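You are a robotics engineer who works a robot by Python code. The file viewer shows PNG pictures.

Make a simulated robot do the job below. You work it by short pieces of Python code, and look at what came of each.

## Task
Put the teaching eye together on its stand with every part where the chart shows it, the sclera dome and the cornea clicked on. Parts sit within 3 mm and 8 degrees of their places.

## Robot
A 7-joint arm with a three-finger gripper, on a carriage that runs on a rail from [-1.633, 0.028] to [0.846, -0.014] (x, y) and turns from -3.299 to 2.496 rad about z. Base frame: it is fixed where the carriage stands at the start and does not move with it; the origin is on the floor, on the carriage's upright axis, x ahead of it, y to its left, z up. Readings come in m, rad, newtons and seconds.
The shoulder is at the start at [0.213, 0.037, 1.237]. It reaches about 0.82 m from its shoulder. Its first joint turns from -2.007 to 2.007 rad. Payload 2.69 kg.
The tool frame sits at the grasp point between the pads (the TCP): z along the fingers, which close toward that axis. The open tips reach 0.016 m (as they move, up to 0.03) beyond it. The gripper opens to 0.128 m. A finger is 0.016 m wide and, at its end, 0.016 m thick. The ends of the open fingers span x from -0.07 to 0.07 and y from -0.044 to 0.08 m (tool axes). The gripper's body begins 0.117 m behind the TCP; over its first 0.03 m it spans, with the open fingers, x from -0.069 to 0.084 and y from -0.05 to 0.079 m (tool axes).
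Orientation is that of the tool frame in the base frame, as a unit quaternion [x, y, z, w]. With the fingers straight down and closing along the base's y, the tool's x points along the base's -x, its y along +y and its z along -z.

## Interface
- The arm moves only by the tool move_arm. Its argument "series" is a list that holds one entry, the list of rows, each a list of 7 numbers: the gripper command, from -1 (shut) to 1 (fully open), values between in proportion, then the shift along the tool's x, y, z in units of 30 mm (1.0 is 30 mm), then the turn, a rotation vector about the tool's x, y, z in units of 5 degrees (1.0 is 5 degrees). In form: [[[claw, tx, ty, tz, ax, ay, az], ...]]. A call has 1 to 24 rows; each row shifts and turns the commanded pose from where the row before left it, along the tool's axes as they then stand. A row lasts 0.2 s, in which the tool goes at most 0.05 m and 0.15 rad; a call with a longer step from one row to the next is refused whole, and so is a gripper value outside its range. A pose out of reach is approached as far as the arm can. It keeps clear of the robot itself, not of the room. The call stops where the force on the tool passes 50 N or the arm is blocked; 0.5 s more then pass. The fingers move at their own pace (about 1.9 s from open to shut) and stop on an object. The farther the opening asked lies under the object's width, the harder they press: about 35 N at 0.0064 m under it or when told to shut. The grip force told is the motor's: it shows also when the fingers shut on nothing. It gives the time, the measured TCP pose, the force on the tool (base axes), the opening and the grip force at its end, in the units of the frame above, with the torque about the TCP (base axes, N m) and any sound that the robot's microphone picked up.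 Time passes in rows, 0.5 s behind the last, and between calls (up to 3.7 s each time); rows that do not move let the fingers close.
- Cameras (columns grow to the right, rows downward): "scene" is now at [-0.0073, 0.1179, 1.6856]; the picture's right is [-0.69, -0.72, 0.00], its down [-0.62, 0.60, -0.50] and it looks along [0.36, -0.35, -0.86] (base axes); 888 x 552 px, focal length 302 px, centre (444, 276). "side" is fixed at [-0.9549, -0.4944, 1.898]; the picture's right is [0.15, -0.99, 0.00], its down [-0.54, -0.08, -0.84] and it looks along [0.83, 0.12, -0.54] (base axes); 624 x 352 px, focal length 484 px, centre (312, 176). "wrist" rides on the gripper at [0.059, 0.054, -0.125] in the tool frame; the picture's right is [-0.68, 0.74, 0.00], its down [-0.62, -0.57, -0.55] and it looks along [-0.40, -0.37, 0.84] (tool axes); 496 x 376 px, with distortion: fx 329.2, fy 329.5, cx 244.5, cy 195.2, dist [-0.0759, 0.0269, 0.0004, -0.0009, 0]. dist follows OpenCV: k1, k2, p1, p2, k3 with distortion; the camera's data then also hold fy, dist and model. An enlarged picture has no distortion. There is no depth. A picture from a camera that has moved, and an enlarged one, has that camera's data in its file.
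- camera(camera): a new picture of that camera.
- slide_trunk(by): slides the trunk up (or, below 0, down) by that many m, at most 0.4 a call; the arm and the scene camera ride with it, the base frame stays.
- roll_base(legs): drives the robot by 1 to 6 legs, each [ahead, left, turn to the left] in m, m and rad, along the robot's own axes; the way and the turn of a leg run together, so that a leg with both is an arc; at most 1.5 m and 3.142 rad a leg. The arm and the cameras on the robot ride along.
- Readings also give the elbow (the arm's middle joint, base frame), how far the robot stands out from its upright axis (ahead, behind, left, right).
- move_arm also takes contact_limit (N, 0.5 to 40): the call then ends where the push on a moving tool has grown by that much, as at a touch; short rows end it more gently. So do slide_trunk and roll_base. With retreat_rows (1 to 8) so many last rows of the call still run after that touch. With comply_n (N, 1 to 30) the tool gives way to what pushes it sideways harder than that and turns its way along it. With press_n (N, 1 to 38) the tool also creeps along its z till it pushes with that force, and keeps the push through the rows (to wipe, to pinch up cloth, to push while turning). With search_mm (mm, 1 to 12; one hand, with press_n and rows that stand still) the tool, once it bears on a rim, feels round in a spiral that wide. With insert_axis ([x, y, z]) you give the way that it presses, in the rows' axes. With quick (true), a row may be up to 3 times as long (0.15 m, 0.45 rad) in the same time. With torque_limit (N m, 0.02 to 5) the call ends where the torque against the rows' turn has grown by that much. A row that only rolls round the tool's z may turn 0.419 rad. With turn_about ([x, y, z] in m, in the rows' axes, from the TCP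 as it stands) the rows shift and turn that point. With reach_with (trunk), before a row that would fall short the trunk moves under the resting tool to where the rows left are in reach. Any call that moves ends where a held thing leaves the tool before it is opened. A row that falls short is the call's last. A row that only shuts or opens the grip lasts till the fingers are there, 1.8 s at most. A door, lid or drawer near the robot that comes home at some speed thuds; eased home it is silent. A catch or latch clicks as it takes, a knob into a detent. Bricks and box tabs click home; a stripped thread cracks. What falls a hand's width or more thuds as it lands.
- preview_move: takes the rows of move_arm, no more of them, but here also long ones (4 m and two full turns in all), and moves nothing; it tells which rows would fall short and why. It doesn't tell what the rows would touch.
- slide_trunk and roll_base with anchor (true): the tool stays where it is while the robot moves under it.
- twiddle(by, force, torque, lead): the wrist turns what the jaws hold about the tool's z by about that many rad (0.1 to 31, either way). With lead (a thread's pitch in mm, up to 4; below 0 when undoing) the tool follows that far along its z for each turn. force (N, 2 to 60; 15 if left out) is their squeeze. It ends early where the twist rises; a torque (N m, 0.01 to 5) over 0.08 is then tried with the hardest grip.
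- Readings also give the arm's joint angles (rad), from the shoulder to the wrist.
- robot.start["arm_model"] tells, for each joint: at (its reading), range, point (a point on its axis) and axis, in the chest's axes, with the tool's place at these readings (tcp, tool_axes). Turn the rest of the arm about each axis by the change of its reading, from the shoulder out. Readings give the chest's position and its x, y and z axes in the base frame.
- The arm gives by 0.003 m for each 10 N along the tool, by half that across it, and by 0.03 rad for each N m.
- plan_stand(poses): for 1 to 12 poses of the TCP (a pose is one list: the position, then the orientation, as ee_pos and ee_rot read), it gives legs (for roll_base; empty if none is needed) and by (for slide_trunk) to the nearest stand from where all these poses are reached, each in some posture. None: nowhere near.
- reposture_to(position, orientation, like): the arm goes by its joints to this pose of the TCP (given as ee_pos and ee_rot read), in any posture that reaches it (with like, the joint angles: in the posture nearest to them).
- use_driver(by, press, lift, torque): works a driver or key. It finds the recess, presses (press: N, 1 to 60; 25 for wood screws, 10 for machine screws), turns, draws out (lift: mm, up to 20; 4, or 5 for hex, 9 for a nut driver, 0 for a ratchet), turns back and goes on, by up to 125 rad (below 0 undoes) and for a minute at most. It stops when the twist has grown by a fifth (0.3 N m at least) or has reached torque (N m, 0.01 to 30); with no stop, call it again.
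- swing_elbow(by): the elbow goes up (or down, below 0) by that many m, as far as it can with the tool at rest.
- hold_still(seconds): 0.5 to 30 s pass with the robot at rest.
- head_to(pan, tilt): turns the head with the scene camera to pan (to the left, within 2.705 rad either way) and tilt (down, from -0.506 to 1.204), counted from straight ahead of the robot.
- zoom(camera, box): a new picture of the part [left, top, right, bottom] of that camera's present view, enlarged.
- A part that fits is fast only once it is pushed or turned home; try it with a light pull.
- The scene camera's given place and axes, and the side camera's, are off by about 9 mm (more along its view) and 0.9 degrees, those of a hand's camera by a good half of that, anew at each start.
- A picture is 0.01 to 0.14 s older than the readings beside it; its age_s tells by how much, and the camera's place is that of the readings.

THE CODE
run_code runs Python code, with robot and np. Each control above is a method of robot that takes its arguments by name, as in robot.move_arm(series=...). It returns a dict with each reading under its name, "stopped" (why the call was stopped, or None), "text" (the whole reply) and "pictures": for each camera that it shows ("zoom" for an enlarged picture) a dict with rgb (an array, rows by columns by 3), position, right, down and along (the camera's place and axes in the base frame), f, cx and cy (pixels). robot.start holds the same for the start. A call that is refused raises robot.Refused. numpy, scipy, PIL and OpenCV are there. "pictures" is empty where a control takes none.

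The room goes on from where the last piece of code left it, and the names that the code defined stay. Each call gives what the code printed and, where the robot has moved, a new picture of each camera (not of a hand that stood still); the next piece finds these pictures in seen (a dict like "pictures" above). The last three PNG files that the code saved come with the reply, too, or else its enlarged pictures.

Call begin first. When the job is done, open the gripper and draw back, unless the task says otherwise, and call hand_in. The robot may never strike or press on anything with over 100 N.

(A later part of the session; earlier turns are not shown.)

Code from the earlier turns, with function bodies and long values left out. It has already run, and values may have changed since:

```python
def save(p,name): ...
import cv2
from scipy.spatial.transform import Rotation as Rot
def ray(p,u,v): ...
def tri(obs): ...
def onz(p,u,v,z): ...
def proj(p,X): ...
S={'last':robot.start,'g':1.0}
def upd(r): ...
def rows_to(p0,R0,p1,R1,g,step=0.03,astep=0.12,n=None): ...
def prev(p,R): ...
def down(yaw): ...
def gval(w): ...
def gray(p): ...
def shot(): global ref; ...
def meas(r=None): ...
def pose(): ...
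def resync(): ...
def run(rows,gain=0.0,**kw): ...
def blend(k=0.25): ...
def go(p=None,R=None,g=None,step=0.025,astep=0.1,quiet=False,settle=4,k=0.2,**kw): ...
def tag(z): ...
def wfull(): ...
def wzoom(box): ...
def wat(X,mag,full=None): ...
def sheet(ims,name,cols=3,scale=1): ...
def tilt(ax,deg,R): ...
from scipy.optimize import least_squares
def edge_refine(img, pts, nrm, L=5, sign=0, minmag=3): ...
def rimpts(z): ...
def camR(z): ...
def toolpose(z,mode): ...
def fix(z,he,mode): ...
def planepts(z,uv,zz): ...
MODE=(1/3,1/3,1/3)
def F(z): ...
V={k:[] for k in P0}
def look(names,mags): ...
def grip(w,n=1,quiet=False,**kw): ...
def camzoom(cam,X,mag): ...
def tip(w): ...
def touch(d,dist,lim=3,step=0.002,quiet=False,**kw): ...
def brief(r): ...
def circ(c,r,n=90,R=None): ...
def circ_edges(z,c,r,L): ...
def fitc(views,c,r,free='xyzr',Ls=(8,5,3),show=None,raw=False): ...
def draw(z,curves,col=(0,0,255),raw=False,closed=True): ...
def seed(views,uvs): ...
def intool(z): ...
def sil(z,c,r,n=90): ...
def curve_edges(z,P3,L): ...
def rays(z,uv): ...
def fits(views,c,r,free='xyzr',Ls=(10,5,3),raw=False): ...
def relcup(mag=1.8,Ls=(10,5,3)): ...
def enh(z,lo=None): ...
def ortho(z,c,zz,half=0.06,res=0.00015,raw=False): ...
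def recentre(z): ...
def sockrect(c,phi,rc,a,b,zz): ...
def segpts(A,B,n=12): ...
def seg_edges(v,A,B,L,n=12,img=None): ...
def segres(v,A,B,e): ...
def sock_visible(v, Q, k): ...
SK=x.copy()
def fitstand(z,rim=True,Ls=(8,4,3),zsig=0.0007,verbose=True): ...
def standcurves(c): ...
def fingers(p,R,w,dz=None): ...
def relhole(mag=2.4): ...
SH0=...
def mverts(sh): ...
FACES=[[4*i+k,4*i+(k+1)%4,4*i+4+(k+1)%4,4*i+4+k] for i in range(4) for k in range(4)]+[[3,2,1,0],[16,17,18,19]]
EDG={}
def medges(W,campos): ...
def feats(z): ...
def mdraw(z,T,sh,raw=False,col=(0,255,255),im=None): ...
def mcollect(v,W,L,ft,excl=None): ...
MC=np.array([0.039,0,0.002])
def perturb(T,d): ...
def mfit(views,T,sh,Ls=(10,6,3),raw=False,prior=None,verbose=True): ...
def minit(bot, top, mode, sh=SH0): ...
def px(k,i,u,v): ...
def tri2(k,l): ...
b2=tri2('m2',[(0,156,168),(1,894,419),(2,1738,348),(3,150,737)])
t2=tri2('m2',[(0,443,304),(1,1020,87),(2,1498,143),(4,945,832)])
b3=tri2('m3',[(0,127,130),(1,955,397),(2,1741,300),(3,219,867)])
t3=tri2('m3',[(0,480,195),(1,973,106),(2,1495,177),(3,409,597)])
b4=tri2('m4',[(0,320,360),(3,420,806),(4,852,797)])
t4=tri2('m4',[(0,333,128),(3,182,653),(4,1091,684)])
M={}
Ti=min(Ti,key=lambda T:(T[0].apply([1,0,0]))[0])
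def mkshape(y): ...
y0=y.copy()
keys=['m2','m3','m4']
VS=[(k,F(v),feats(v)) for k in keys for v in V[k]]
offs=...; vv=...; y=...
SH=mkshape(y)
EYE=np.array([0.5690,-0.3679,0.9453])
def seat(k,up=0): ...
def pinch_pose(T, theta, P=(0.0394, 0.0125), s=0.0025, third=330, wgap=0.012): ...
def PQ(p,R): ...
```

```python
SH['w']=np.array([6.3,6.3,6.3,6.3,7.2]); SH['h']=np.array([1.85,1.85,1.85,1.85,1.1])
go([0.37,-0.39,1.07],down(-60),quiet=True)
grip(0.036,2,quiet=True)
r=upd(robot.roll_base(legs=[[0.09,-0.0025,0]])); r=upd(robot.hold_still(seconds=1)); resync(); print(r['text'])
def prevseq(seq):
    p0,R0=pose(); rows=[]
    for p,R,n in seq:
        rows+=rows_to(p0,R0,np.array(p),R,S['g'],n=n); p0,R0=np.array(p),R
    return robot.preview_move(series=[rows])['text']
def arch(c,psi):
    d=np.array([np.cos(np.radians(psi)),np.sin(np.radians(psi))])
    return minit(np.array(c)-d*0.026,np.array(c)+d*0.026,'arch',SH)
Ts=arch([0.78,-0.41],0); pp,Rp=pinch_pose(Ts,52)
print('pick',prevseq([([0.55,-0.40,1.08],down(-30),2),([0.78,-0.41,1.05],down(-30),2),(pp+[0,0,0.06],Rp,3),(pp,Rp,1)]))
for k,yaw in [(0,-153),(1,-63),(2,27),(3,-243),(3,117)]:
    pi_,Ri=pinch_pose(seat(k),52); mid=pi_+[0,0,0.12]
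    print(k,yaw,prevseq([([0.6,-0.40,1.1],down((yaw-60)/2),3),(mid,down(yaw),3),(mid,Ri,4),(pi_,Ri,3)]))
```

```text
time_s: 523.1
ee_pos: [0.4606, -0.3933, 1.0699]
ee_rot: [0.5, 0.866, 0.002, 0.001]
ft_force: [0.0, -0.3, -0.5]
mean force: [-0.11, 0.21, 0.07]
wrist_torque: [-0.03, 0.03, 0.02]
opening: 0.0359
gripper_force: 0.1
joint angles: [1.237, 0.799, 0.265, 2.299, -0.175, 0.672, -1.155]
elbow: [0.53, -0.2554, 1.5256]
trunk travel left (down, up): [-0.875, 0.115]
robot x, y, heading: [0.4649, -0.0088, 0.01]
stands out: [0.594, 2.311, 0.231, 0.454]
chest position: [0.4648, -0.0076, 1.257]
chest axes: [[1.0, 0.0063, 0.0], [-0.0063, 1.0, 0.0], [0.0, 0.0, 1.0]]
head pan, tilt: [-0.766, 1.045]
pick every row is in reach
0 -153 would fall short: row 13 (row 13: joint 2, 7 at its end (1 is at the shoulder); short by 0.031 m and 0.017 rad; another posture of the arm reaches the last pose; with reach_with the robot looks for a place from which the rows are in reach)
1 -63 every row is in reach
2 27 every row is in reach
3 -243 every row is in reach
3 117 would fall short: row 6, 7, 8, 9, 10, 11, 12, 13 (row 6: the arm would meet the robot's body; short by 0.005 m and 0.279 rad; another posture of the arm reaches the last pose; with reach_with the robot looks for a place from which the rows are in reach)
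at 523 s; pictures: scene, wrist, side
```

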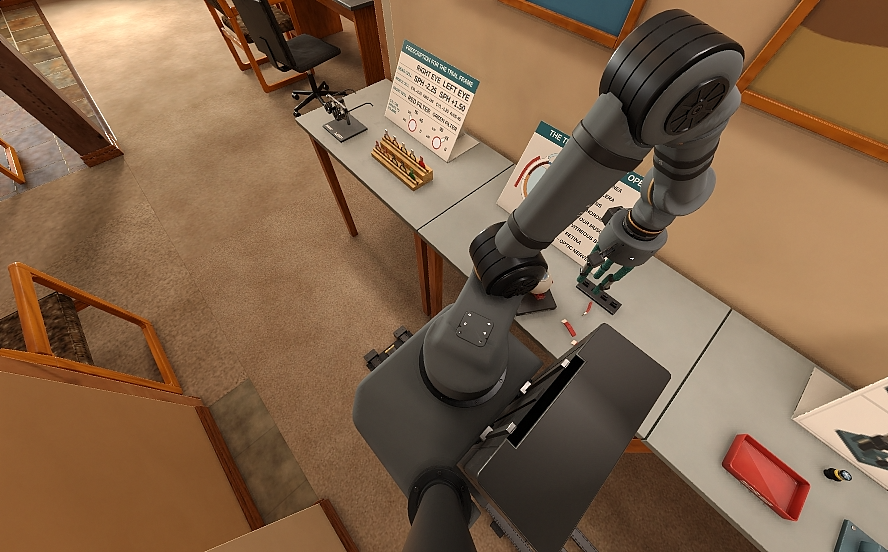

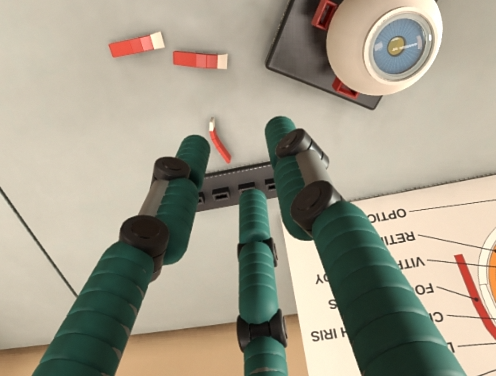

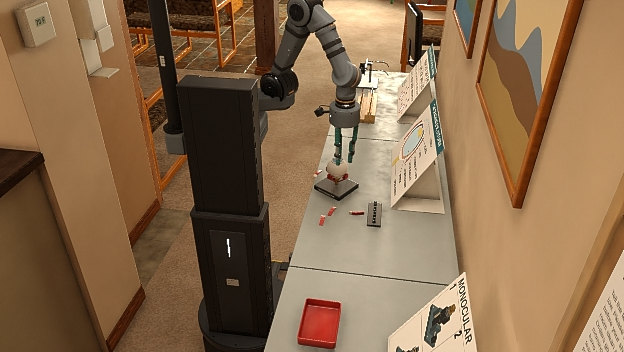

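```python
def tri_pose(T,mid,sgn,yaw_near,zloc=0.0,W=0.0126):
    # vertical hand; finger 'mid' on side sgn*e_t, the other two opposite
    et=T[0].apply([0,1,0])*sgn; et[2]=0; et/=np.linalg.norm(et)
    yaw=np.degrees(np.arctan2(et[1],et[0]))-180+mid; yaw=(yaw-yaw_near+180)%360-180+yaw_near
    Rf=(W+0.016)/1.5; offc=Rf-0.008-W/2
    c=T[0].apply([0.0418,0,zloc])+T[1]
    return (c-et*offc)[:2],yaw
def mlook(T,mag=3.0,fit=True,**kw):
    z=wat(T[0].apply(MC)+T[1],mag)
    return z
def flatprior(Tref,k=1.0):
    # keeps height and tilt of a lying muscle
    c0=Tref[0].apply(MC)+Tref[1]; n0=Tref[0].inv().apply([0,0,1])
    def pr(T): return np.r_[((T[0].apply(MC)+T[1])[2]-c0[2])*3000*k*np.ones(30)*0.1,np.tile((T[0].apply(n0))[:2]*30*k,15)]
    return pr
def mfit2d(views,T,Ls=(10,6,3),sh=None):
    # fit only x, y and heading of a lying muscle
    sh=sh or SH; vs=[F(v) for v in views]; fts=[feats(v) for v in vs]; V0=mverts(sh)
    for L in Ls:
        W=T[0].apply(V0)+T[1]; E=[mcollect(v,W,L,ft) for v,ft in zip(vs,fts)]
        sc=[np.linalg.norm(v['position']-W.mean(0))/v['f']*1000 for v in vs]
        def res(d):
            Tn=perturb(T,np.array([d[0],d[1],0,0,0,d[2]])); W=Tn[0].apply(V0)+Tn[1]
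            return np.concatenate([segres(v,W[a],W[b],e)*s for v,Ev,s in zip(vs,E,sc) for a,b,e in Ev]+[d*[5,5,0.2]])
        s_=least_squares(res,np.zeros(3),loss='cauchy',f_scale=0.3,x_scale=[.001,.001,.03]); d=s_.x; T=perturb(T,np.array([d[0],d[1],0,0,0,d[2]]))
    ez=T[0].apply([0,0,1]); print('muscle',T[0].apply(MC)+T[1],'heading',np.degrees(np.arctan2(ez[1],ez[0])).round(1),'n',len(s_.fun),'med',np.median(np.abs(s_.fun)).round(2))
    return T
def cen(T): return T[0].apply(MC)+T[1]
T=M['m3']; sg=-1 if T[0].apply([0,1,0])[1]>0 else 1
c,Y=tri_pose(T,210,sg,-60); print(c,Y)
print(prevseq([([*c,1.0],down(Y),4),([*c,0.88],down(Y),4)]))
go([*c,1.05],down(Y),quiet=True)
go([*c,0.90],down(Y),step=0.015)
z1=mlook(T,2.6); T=mfit2d([z1],T); c2,Y2=tri_pose(T,210,sg,Y); tp=toolpose(z1,MODE)[0]; print((c2-tp[:2])*1000,Y2)
sheet([mdraw(z1,T,SH,im=draw(z1,fingers(np.r_[c2,0.881],down(Y2),0.036)))],'a.png',cols=1,scale=2)
```

```text
[ 0.3628 -0.3354] -62.797397015516594
every row is in reach
err mm [0.2 0.3 0.7] deg [ 0.02  0.26 -0.13] pos [ 0.363  -0.3351  0.9007] F [1.0, 0.7, -0.1] T [-0.06, 0.01, -0.03] open 0.0359 gf 0.1 | mean force: [0.03, -0.1, -0.41]
muscle [ 0.3658 -0.3394  0.854 ] heading -2.6 n 65 med 0.11
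[0.8433 0.5976] -62.61814448722964
at 528 s; pictures: scene, wrist, side, a.png
```

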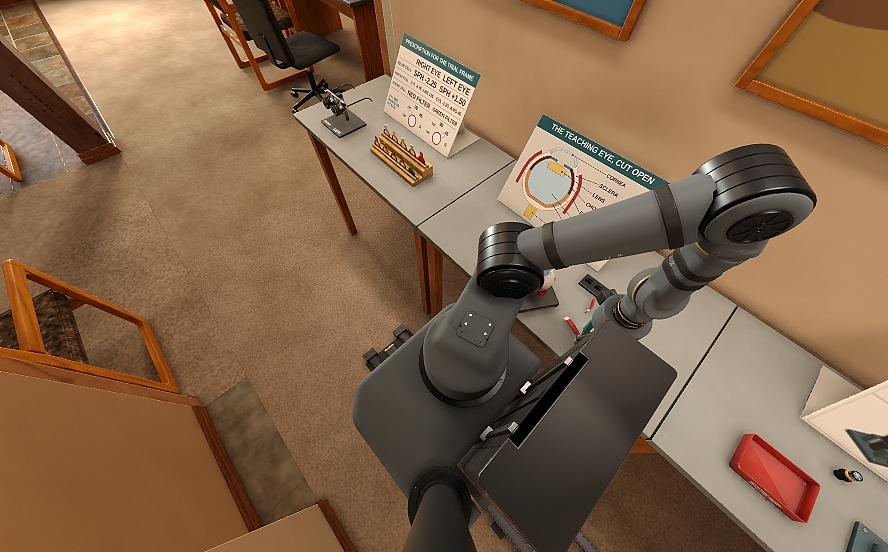

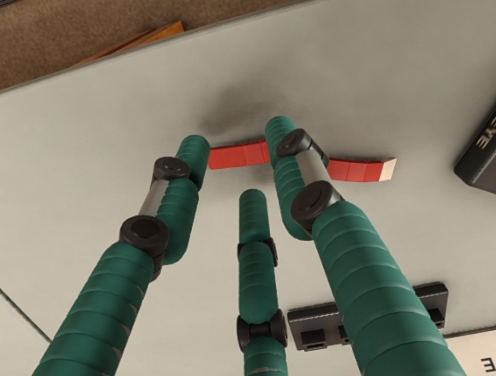

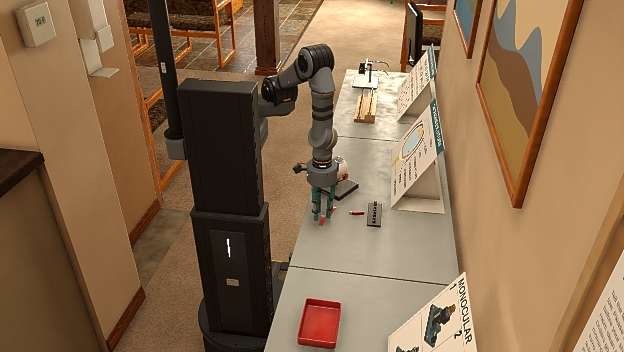

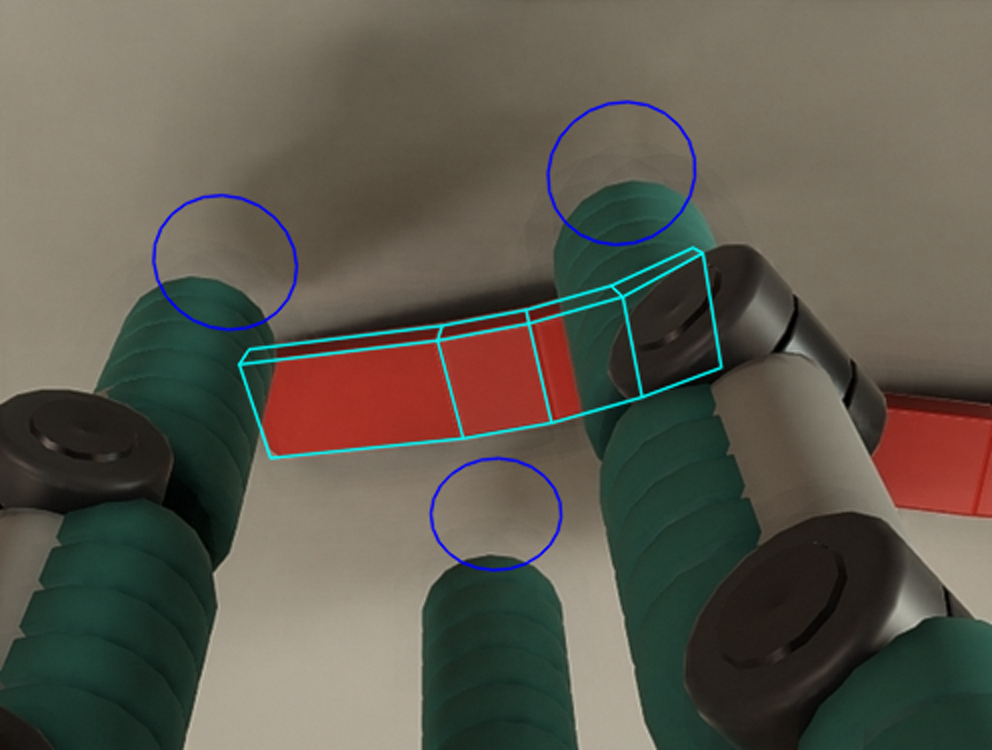

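```python
go([*((c+c2)/2),0.885],down(Y),step=0.005,contact_limit=4)
r=touch([0,0,-1],0.010,3,0.001)
if r['ee_pos'][2]<0.8815:
    p,R=pose(); go(p+[0,0,0.0008],down(Y),step=0.001,k=0)
    grip(0.027,2)
    grip(0.019,3)
    z1=mlook(T,2.6)
    p,R=pose(); go(p+[0,0,0.02],down(Y),step=0.004)
    z2=wat(cen(T)+[0,0,0.02],2.6)
    sheet([z1,z2],'a.png',cols=2,scale=1.6)
```

```text
err mm [-0.7 -0.2 -1. ] deg [ 0.02  0.26 -0.13] pos [ 0.3625 -0.3352  0.884 ] F [-0.6, 0.4, -0.3] T [0.0, -0.01, -0.01] open 0.0359 gf 0.0 | mean force: [0.16, 0.06, -0.15]
pos [ 0.3605 -0.3349  0.8793] F [-0.4, 0.5, 1.1] T [0.0, 0.04, 0.02] open 0.0356 gf 0.0 | stopped in row 6: the force on the tool changed by as much as was asked; the commanded pose now lies on the row's line, as far along as the tool got
err mm [-0.5 -1.3  1.2] deg [-0.02  0.41 -0.03] pos [ 0.3625 -0.3363  0.8813] F [-0.2, 0.5, -0.3] T [0.01, -0.03, 0.01] open 0.0359 gf 0.1 | mean force: [-0.03, 0.26, -0.15]
pos [ 0.3625 -0.3362  0.8816] F [0.6, 0.3, -0.8] T [-0.01, 0.02, 0.02] open 0.0269 gf 0.0 | mean force: [0.04, 0.24, -0.04]
pos [ 0.3623 -0.3362  0.8815] F [0.2, 0.2, -0.5] T [-0.02, -0.02, -0.01] open 0.0215 gf 12.3 | mean force: [-0.01, -0.09, 0.16]
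err mm [-0.6 -1.3  0.6] deg [-0.14  0.22 -0.13] pos [ 0.3624 -0.3363  0.9007] F [0.9, 0.1, 0.5] T [0.0, 0.0, -0.02] open 0.0215 gf 13.2 | mean force: [0.1, -0.06, -0.07]
at 538 s; pictures: scene, wrist, side, a.png
```

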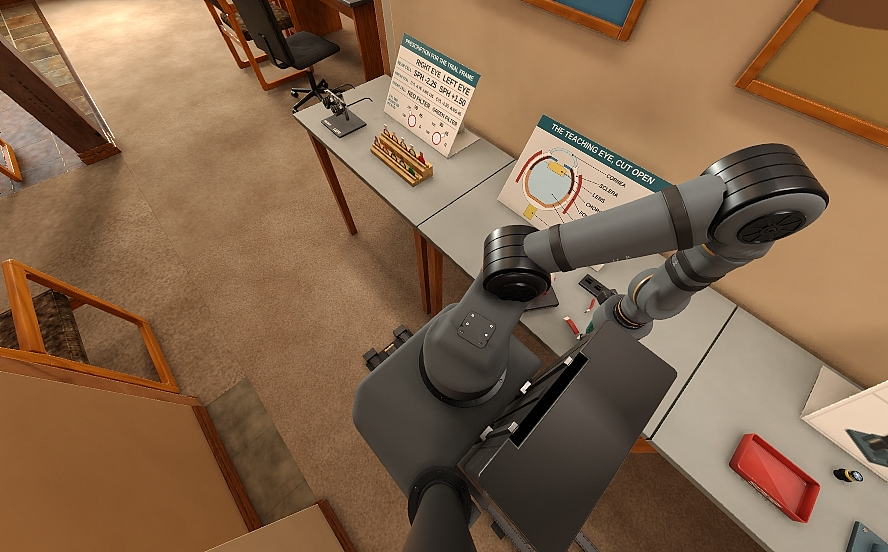

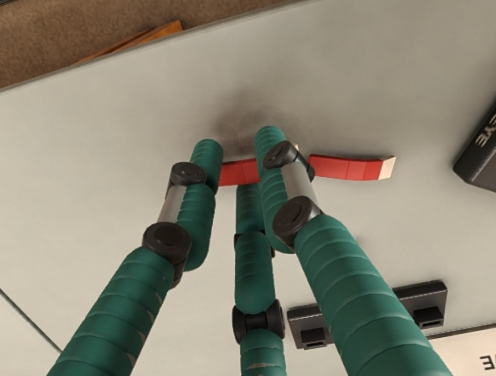

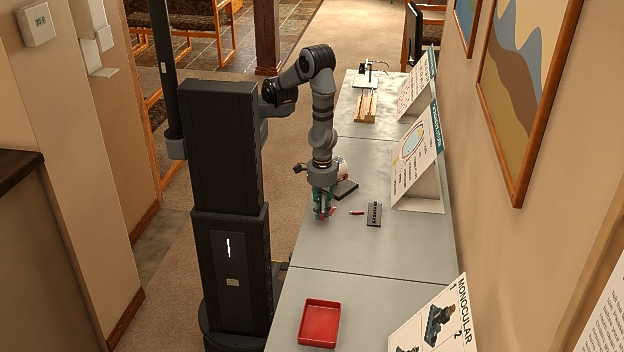

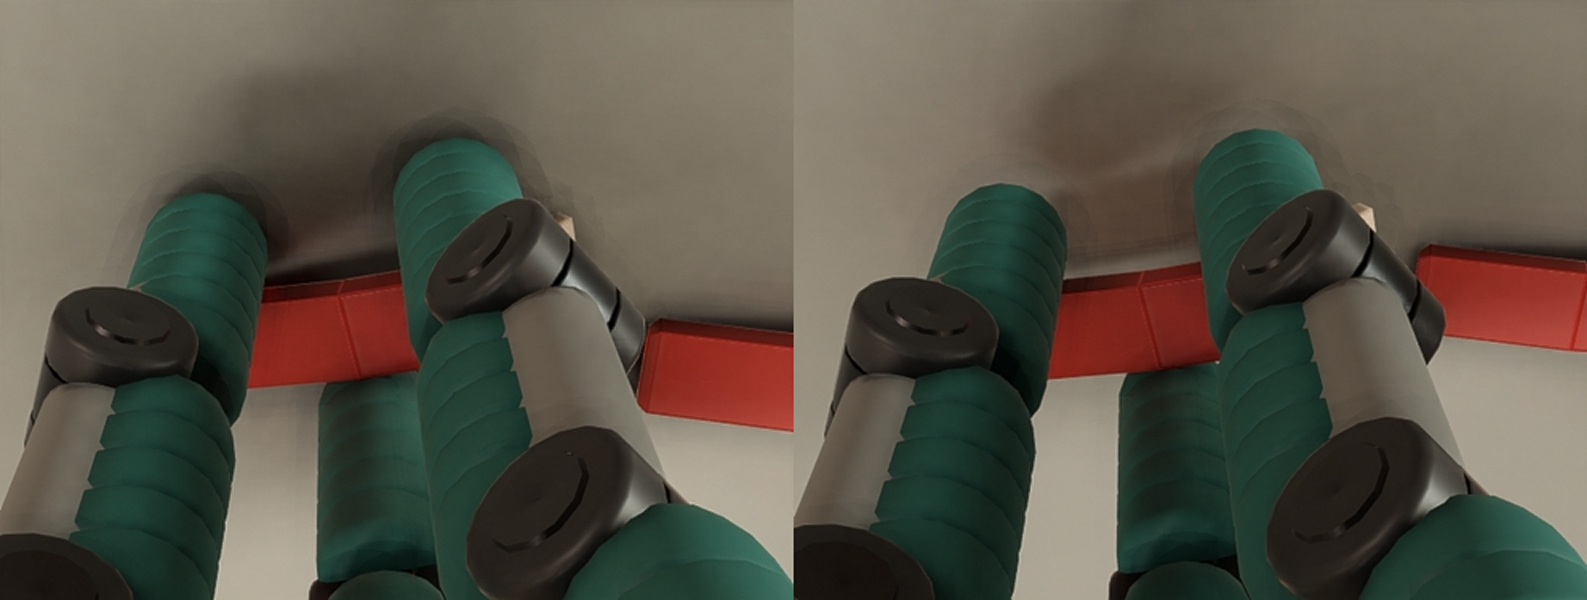

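```python
def totool(T,p,R): return (R.inv()*T[0],R.inv().apply(T[1]-p))
def toworld(Tt,p,R): return (R*Tt[0],R.apply(Tt[1])+p)
Tt=totool(T,np.r_[c2,0.881],down(Y))
p,R=pose(); go([p[0],p[1],1.07],R,step=0.02,quiet=True)
go([0.78,-0.405,1.07],down(Y),step=0.025,quiet=True)
go([0.78,-0.405,0.89],down(Y),step=0.02)
r=touch([0,0,-1],0.016,2.5,0.001)
p,R=pose(); T=toworld(Tt,np.r_[p[:2],0.881],R)
grip(0.034,2)
go(p+[0,0,0.03],R,step=0.005,quiet=True)
grip(0.08,2,quiet=True)
go(p+[0,0,0.06],R,quiet=True)
z1=mlook(T,3.2); T=mfit2d([z1],T)
go(p+[0,0,0.06],down(Y-90),quiet=True)
z2=mlook(T,3.2); T=mfit2d([z1,z2],T); T3=mfit([z1,z2],T,SH)
sheet([mdraw(z1,T,SH),mdraw(z2,T,SH)],'a.png',cols=2,scale=1.6)
```

```text
err mm [-0.1  0.8  1.3] deg [ 0.08 -0.32 -0.13] pos [ 0.7799 -0.4042  0.8913] F [-0.4, 0.2, -0.3] T [0.01, -0.01, 0.01] open 0.0215 gf 12.6 | mean force: [-0.16, -0.21, -0.51]
pos [ 0.7785 -0.4036  0.8807] F [0.4, 0.9, 0.3] T [-0.01, -0.01, -0.01] open 0.0215 gf 13.0 | stopped in row 13: the force on the tool changed by as much as was asked; the commanded pose now lies on the row's line, as far along as the tool got
pos [ 0.7785 -0.4037  0.8806] F [0.4, -0.1, 0.8] T [0.0, -0.02, 0.0] open 0.0335 gf 0.0 | mean force: [0.02, -0.06, 0.04]
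muscle [ 0.7825 -0.4095  0.854 ] heading -2.9 n 96 med 0.04
muscle [ 0.7825 -0.4099  0.854 ] heading -3.3 n 252 med 0.15
muscle centre [ 0.7824 -0.4098  0.8534] er [-0.221  0.045  0.974] ez [ 0.973 -0.049  0.224] n 241 med 0.09
at 561 s; pictures: scene, wrist, side, a.png
```

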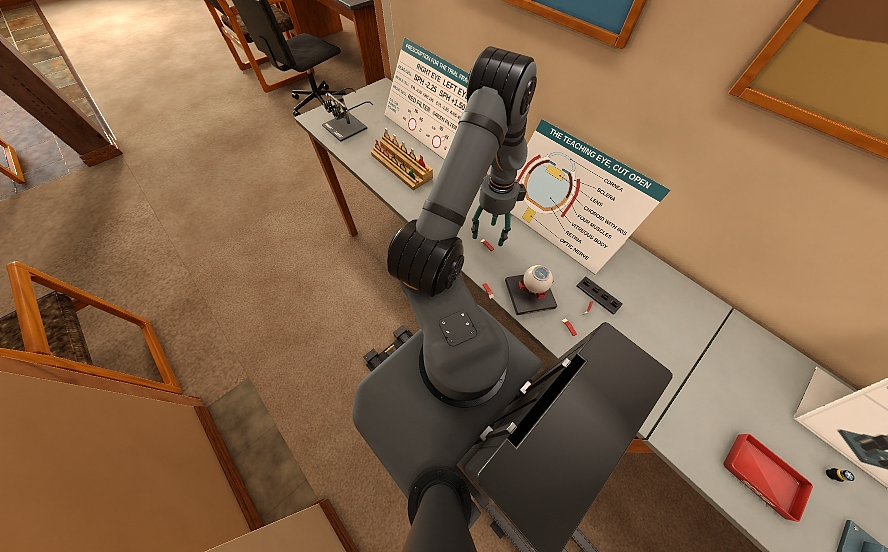

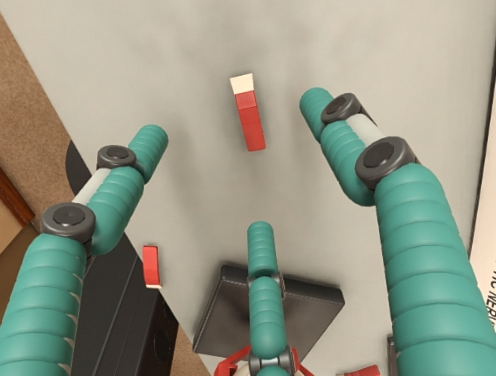

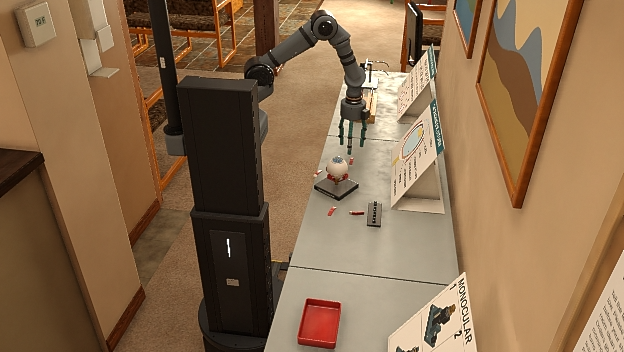

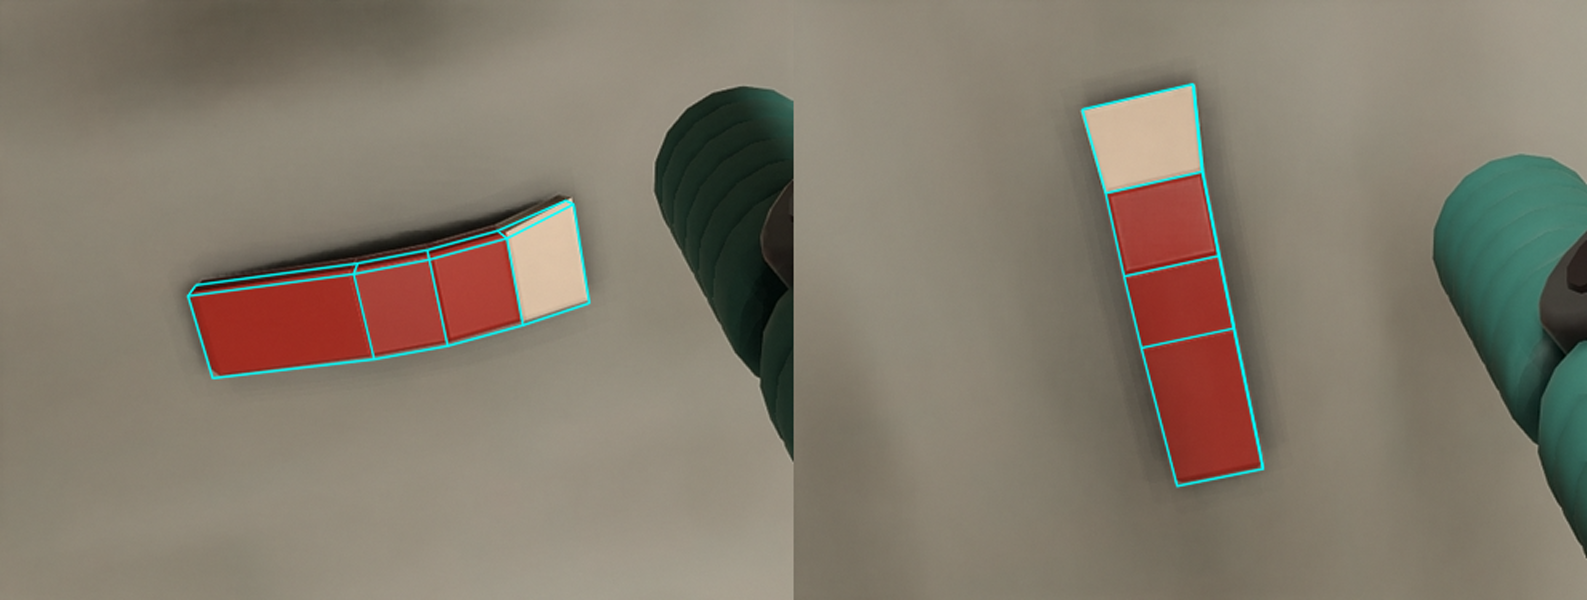

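```python
TH=52; WG=0.0126
def mtilt(R,k=1):
    # the vertical-hand orientation nearest to R
    z=R.apply([0,0,1]); ax=np.cross(z,[0,0,-1]); an=np.arcsin(min(1,np.linalg.norm(ax)))
    return Rot.from_rotvec(ax/max(np.linalg.norm(ax),1e-9)*an*k)*R
pp,Rp=pinch_pose(T,TH,wgap=WG); print(pp,Rp.apply([0,0,1]))
grip(0.0225,2,quiet=True)
print(prevseq([(pp+[0,0,0.08],down(-90),2),(pp+[0,0,0.08],mtilt(Rp),2),(pp+[0,0,0.08],Rp,3),(pp,Rp,3)]))
go(pp+[0,0,0.08],down(-90),quiet=True)
go(pp+[0,0,0.08],mtilt(Rp),quiet=True)
go(pp+[0,0,0.06],Rp)
go(pp+[0,0,0.016],Rp,step=0.008)
print(S['last']['joint angles'])
z1=mlook(T,2.8); T1=mfit2d([z1],T); p1,R1=pinch_pose(T1,TH,wgap=WG); print((p1-toolpose(z1,MODE)[0])*1000)
sheet([mdraw(z1,T1,SH),camzoom('scene',cen(T),6),camzoom('side',cen(T),6)],'a.png',cols=2)
```

```text
[ 0.8029 -0.411   0.8818] [-0.638   0.0366 -0.7692]
every row is in reach
err mm [ 1.5  0.1 -0.7] deg [ 0.11 -0.09  0.17] pos [ 0.8044 -0.4109  0.9411] F [-0.4, 0.3, -0.6] T [-0.03, 0.02, -0.01] open 0.0225 gf 0.1 | mean force: [0.34, 0.01, 0.2]
err mm [-1.2  0.4  0.7] deg [ 0.11 -0.09  0.17] pos [ 0.8017 -0.4106  0.8985] F [-0.2, 0.6, -0.3] T [-0.03, 0.02, 0.0] open 0.0225 gf 0.0 | mean force: [0.04, -0.38, 0.06]
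[0.602, 0.188, 1.368, 1.112, -0.892, 1.482, -0.353]
muscle [ 0.7822 -0.41    0.854 ] heading -3.0 n 54 med 0.1
[  0.3688  -0.2082 -15.8067]
at 573 s; pictures: scene, wrist, side, a.png
```

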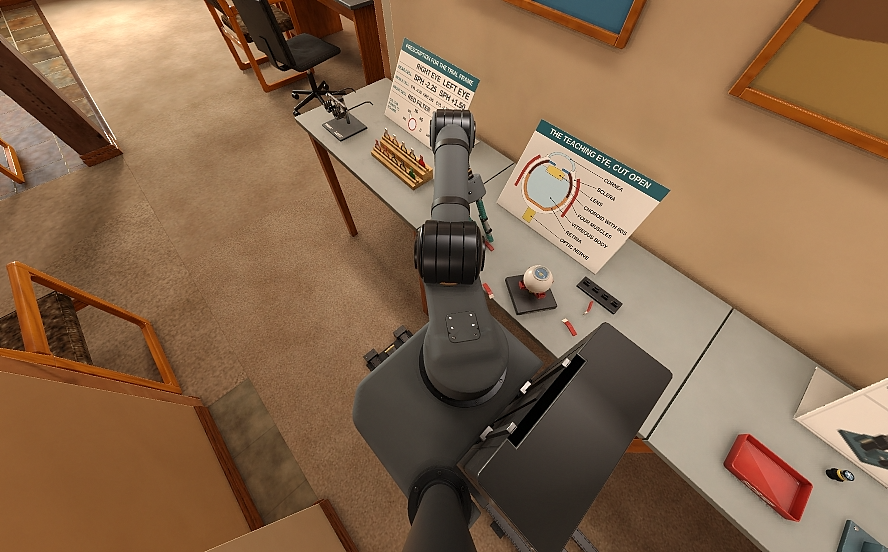

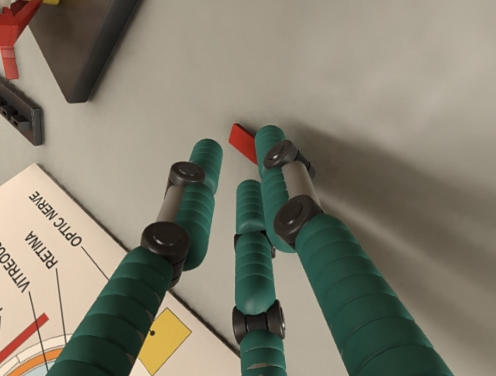

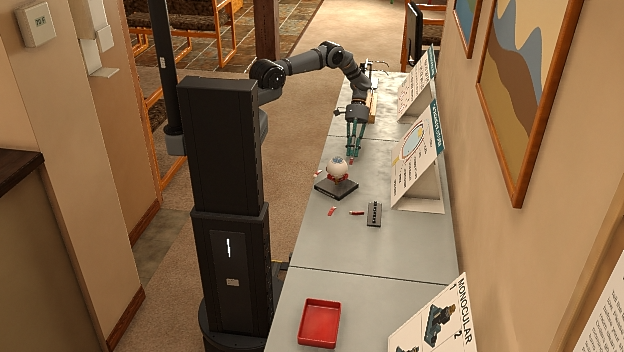

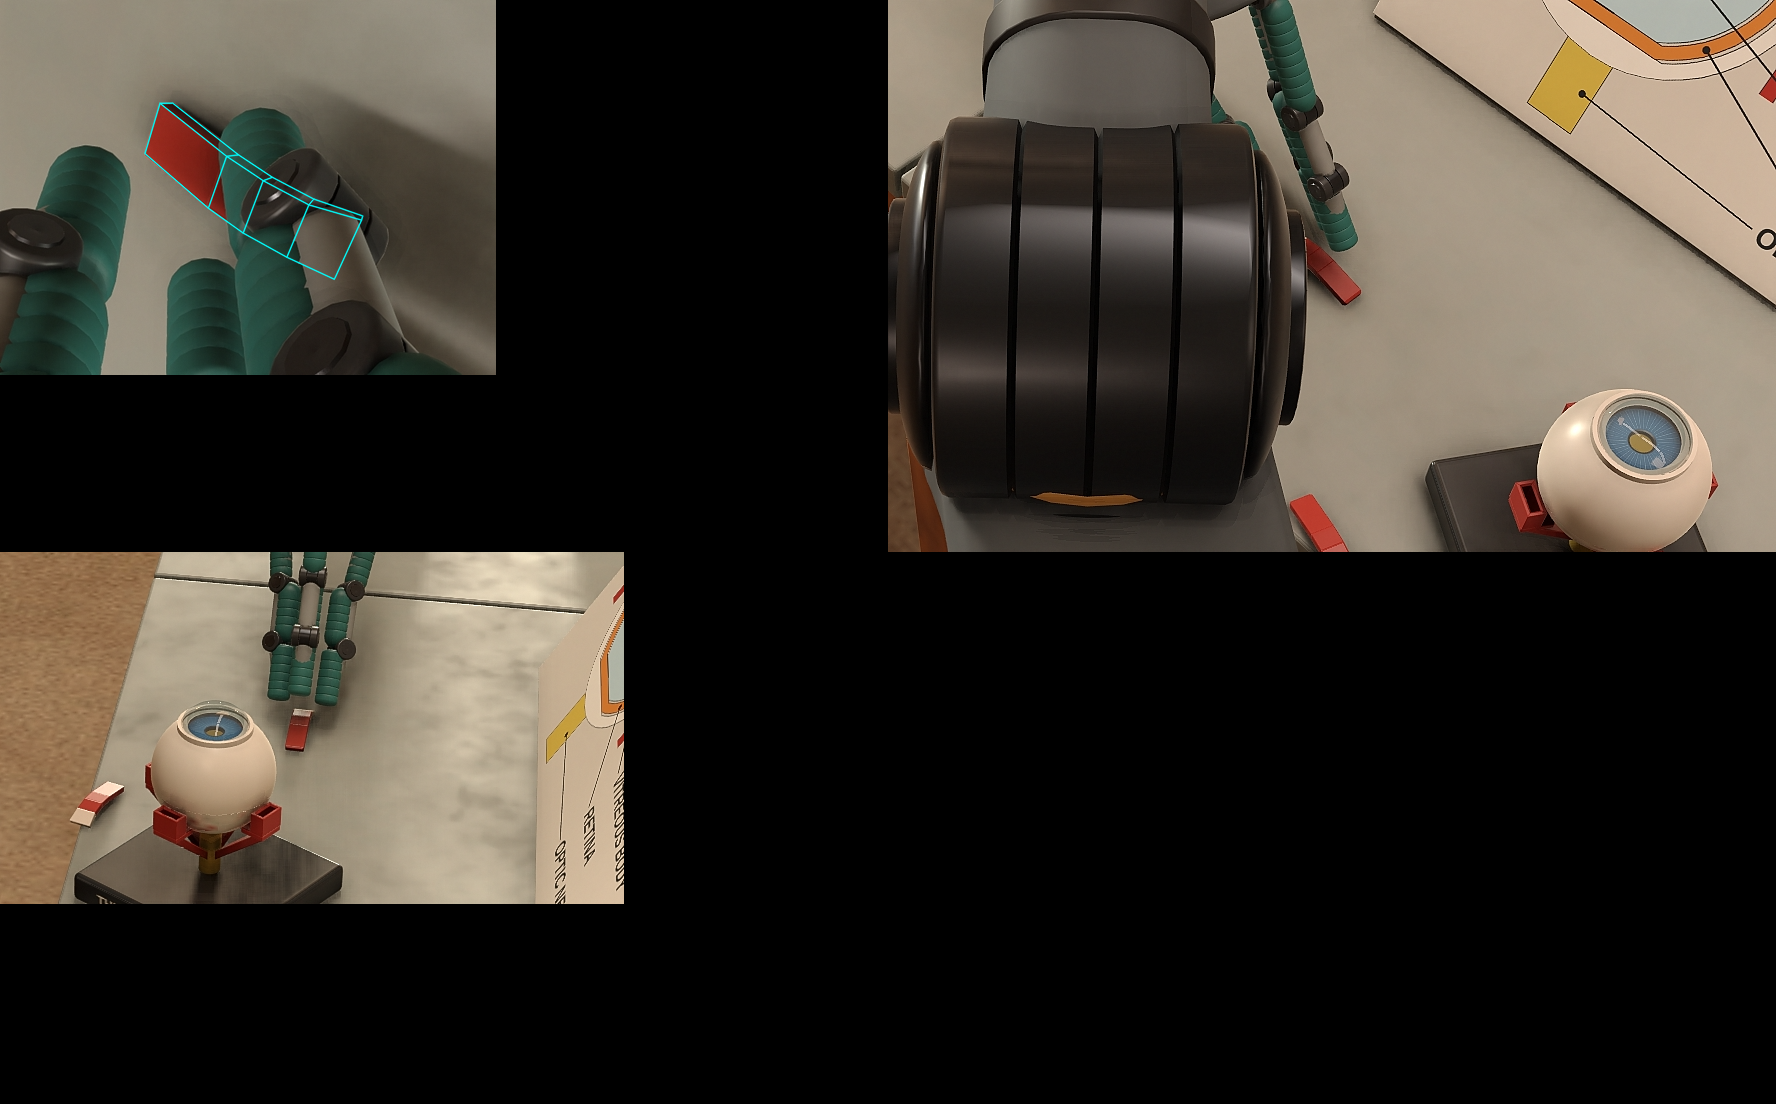

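```python
p,R=pose(); go([p[0]+0.0002,p[1]-0.0001,pp[2]+0.007],Rp,step=0.003,contact_limit=3)
r=touch([0,0,-1],0.011,2.5,0.0007)
z1=mlook(T,2.8); T1=mfit2d([z1],T); p1,R1=pinch_pose(T1,TH,wgap=WG); print((p1-toolpose(z1,MODE)[0])*1000)
sheet([mdraw(z1,T1,SH),camzoom('side',cen(T),6)],'a.png',cols=2,scale=1.5)
```

```text
err mm [ 0.1  1.8 -0.4] deg [ 0.11 -0.09  0.17] pos [ 0.8029 -0.4092  0.8884] F [0.5, -0.2, -0.3] T [-0.01, -0.01, 0.0] open 0.0225 gf 0.0 | mean force: [-0.28, -0.29, -0.04]
pos [ 0.8048 -0.4102  0.8838] F [0.3, -0.6, -0.4] T [0.02, 0.01, -0.03] open 0.0225 gf 0.1 | stopped in row 10: the force on the tool changed by as much as was asked; the commanded pose now lies on the row's line, as far along as the tool got
muscle [ 0.7827 -0.4088  0.854 ] heading -2.7 n 62 med 0.05
[-0.5485  0.7596 -1.6012]
at 578 s; pictures: scene, wrist, side, a.png
```

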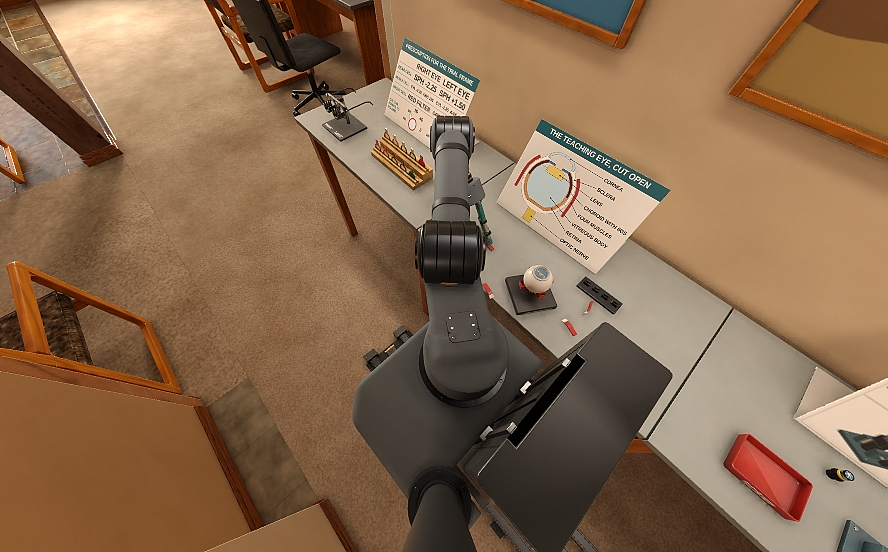

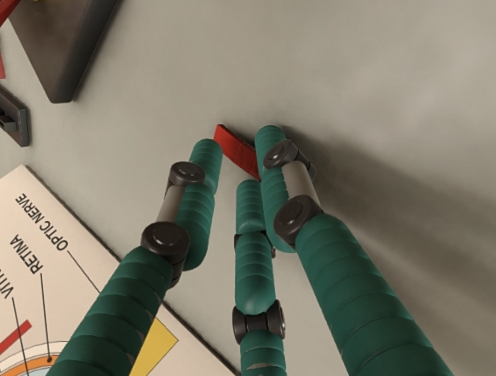

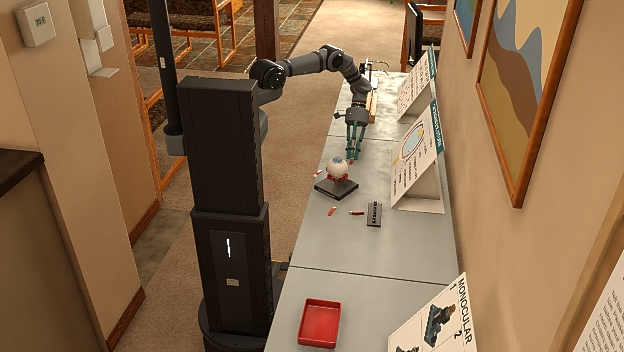

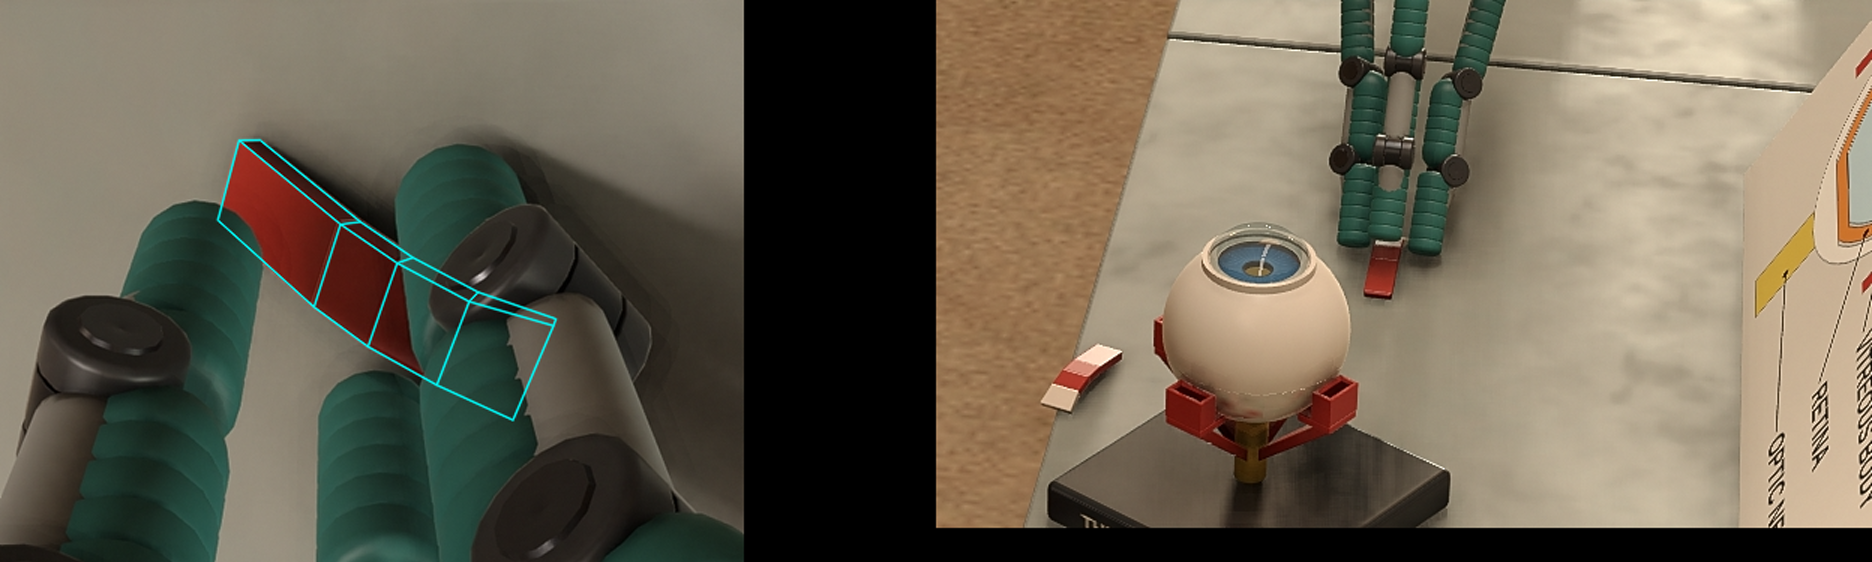

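```python
grip(0.0187,2)
r=touch([0,0,-1],0.004,2.0,0.0005)
grip(0.0135,3)
z1=mlook(T,2.8); T1=mfit2d([z1],T); Tt=totool(T1,*toolpose(z1,MODE))
p,R=pose(); go(p+[0,0,0.02],Rp,step=0.003)
z2=wat(cen(T)+[0,0,0.02],2.8)
sheet([mdraw(z1,T1,SH),mdraw(intool(z2),Tt,SH,raw=True),camzoom('side',cen(T),6)],'a.png',cols=2,scale=1.5)
```

```text
pos [ 0.8048 -0.4102  0.8838] F [-0.1, 0.4, -1.7] T [-0.01, 0.0, -0.01] open 0.0184 gf 0.0 | mean force: [-0.07, 0.02, -0.02]
pos [ 0.8019 -0.41    0.8834] F [0.2, -0.1, 0.4] T [0.02, -0.02, 0.0] open 0.0184 gf 0.1 | stopped in row 4: the force on the tool changed by as much as was asked; the commanded pose now lies on the row's line, as far along as the tool got
pos [ 0.803  -0.4109  0.883 ] F [-0.4, -0.2, -0.3] T [0.0, 0.01, 0.0] open 0.0171 gf 16.6 | mean force: [0.15, -0.02, 0.15]
muscle [ 0.7826 -0.4095  0.854 ] heading -3.2 n 48 med 0.07
err mm [-0.1 -0.5 -0.2] deg [ 0.11 -0.09  0.17] pos [ 0.8028 -0.4112  0.9032] F [-0.3, 0.2, 0.1] T [0.03, -0.02, -0.01] open 0.0171 gf 16.2 | mean force: [0.06, 0.11, 0.2]
at 584 s; pictures: scene, wrist, side, a.png
```

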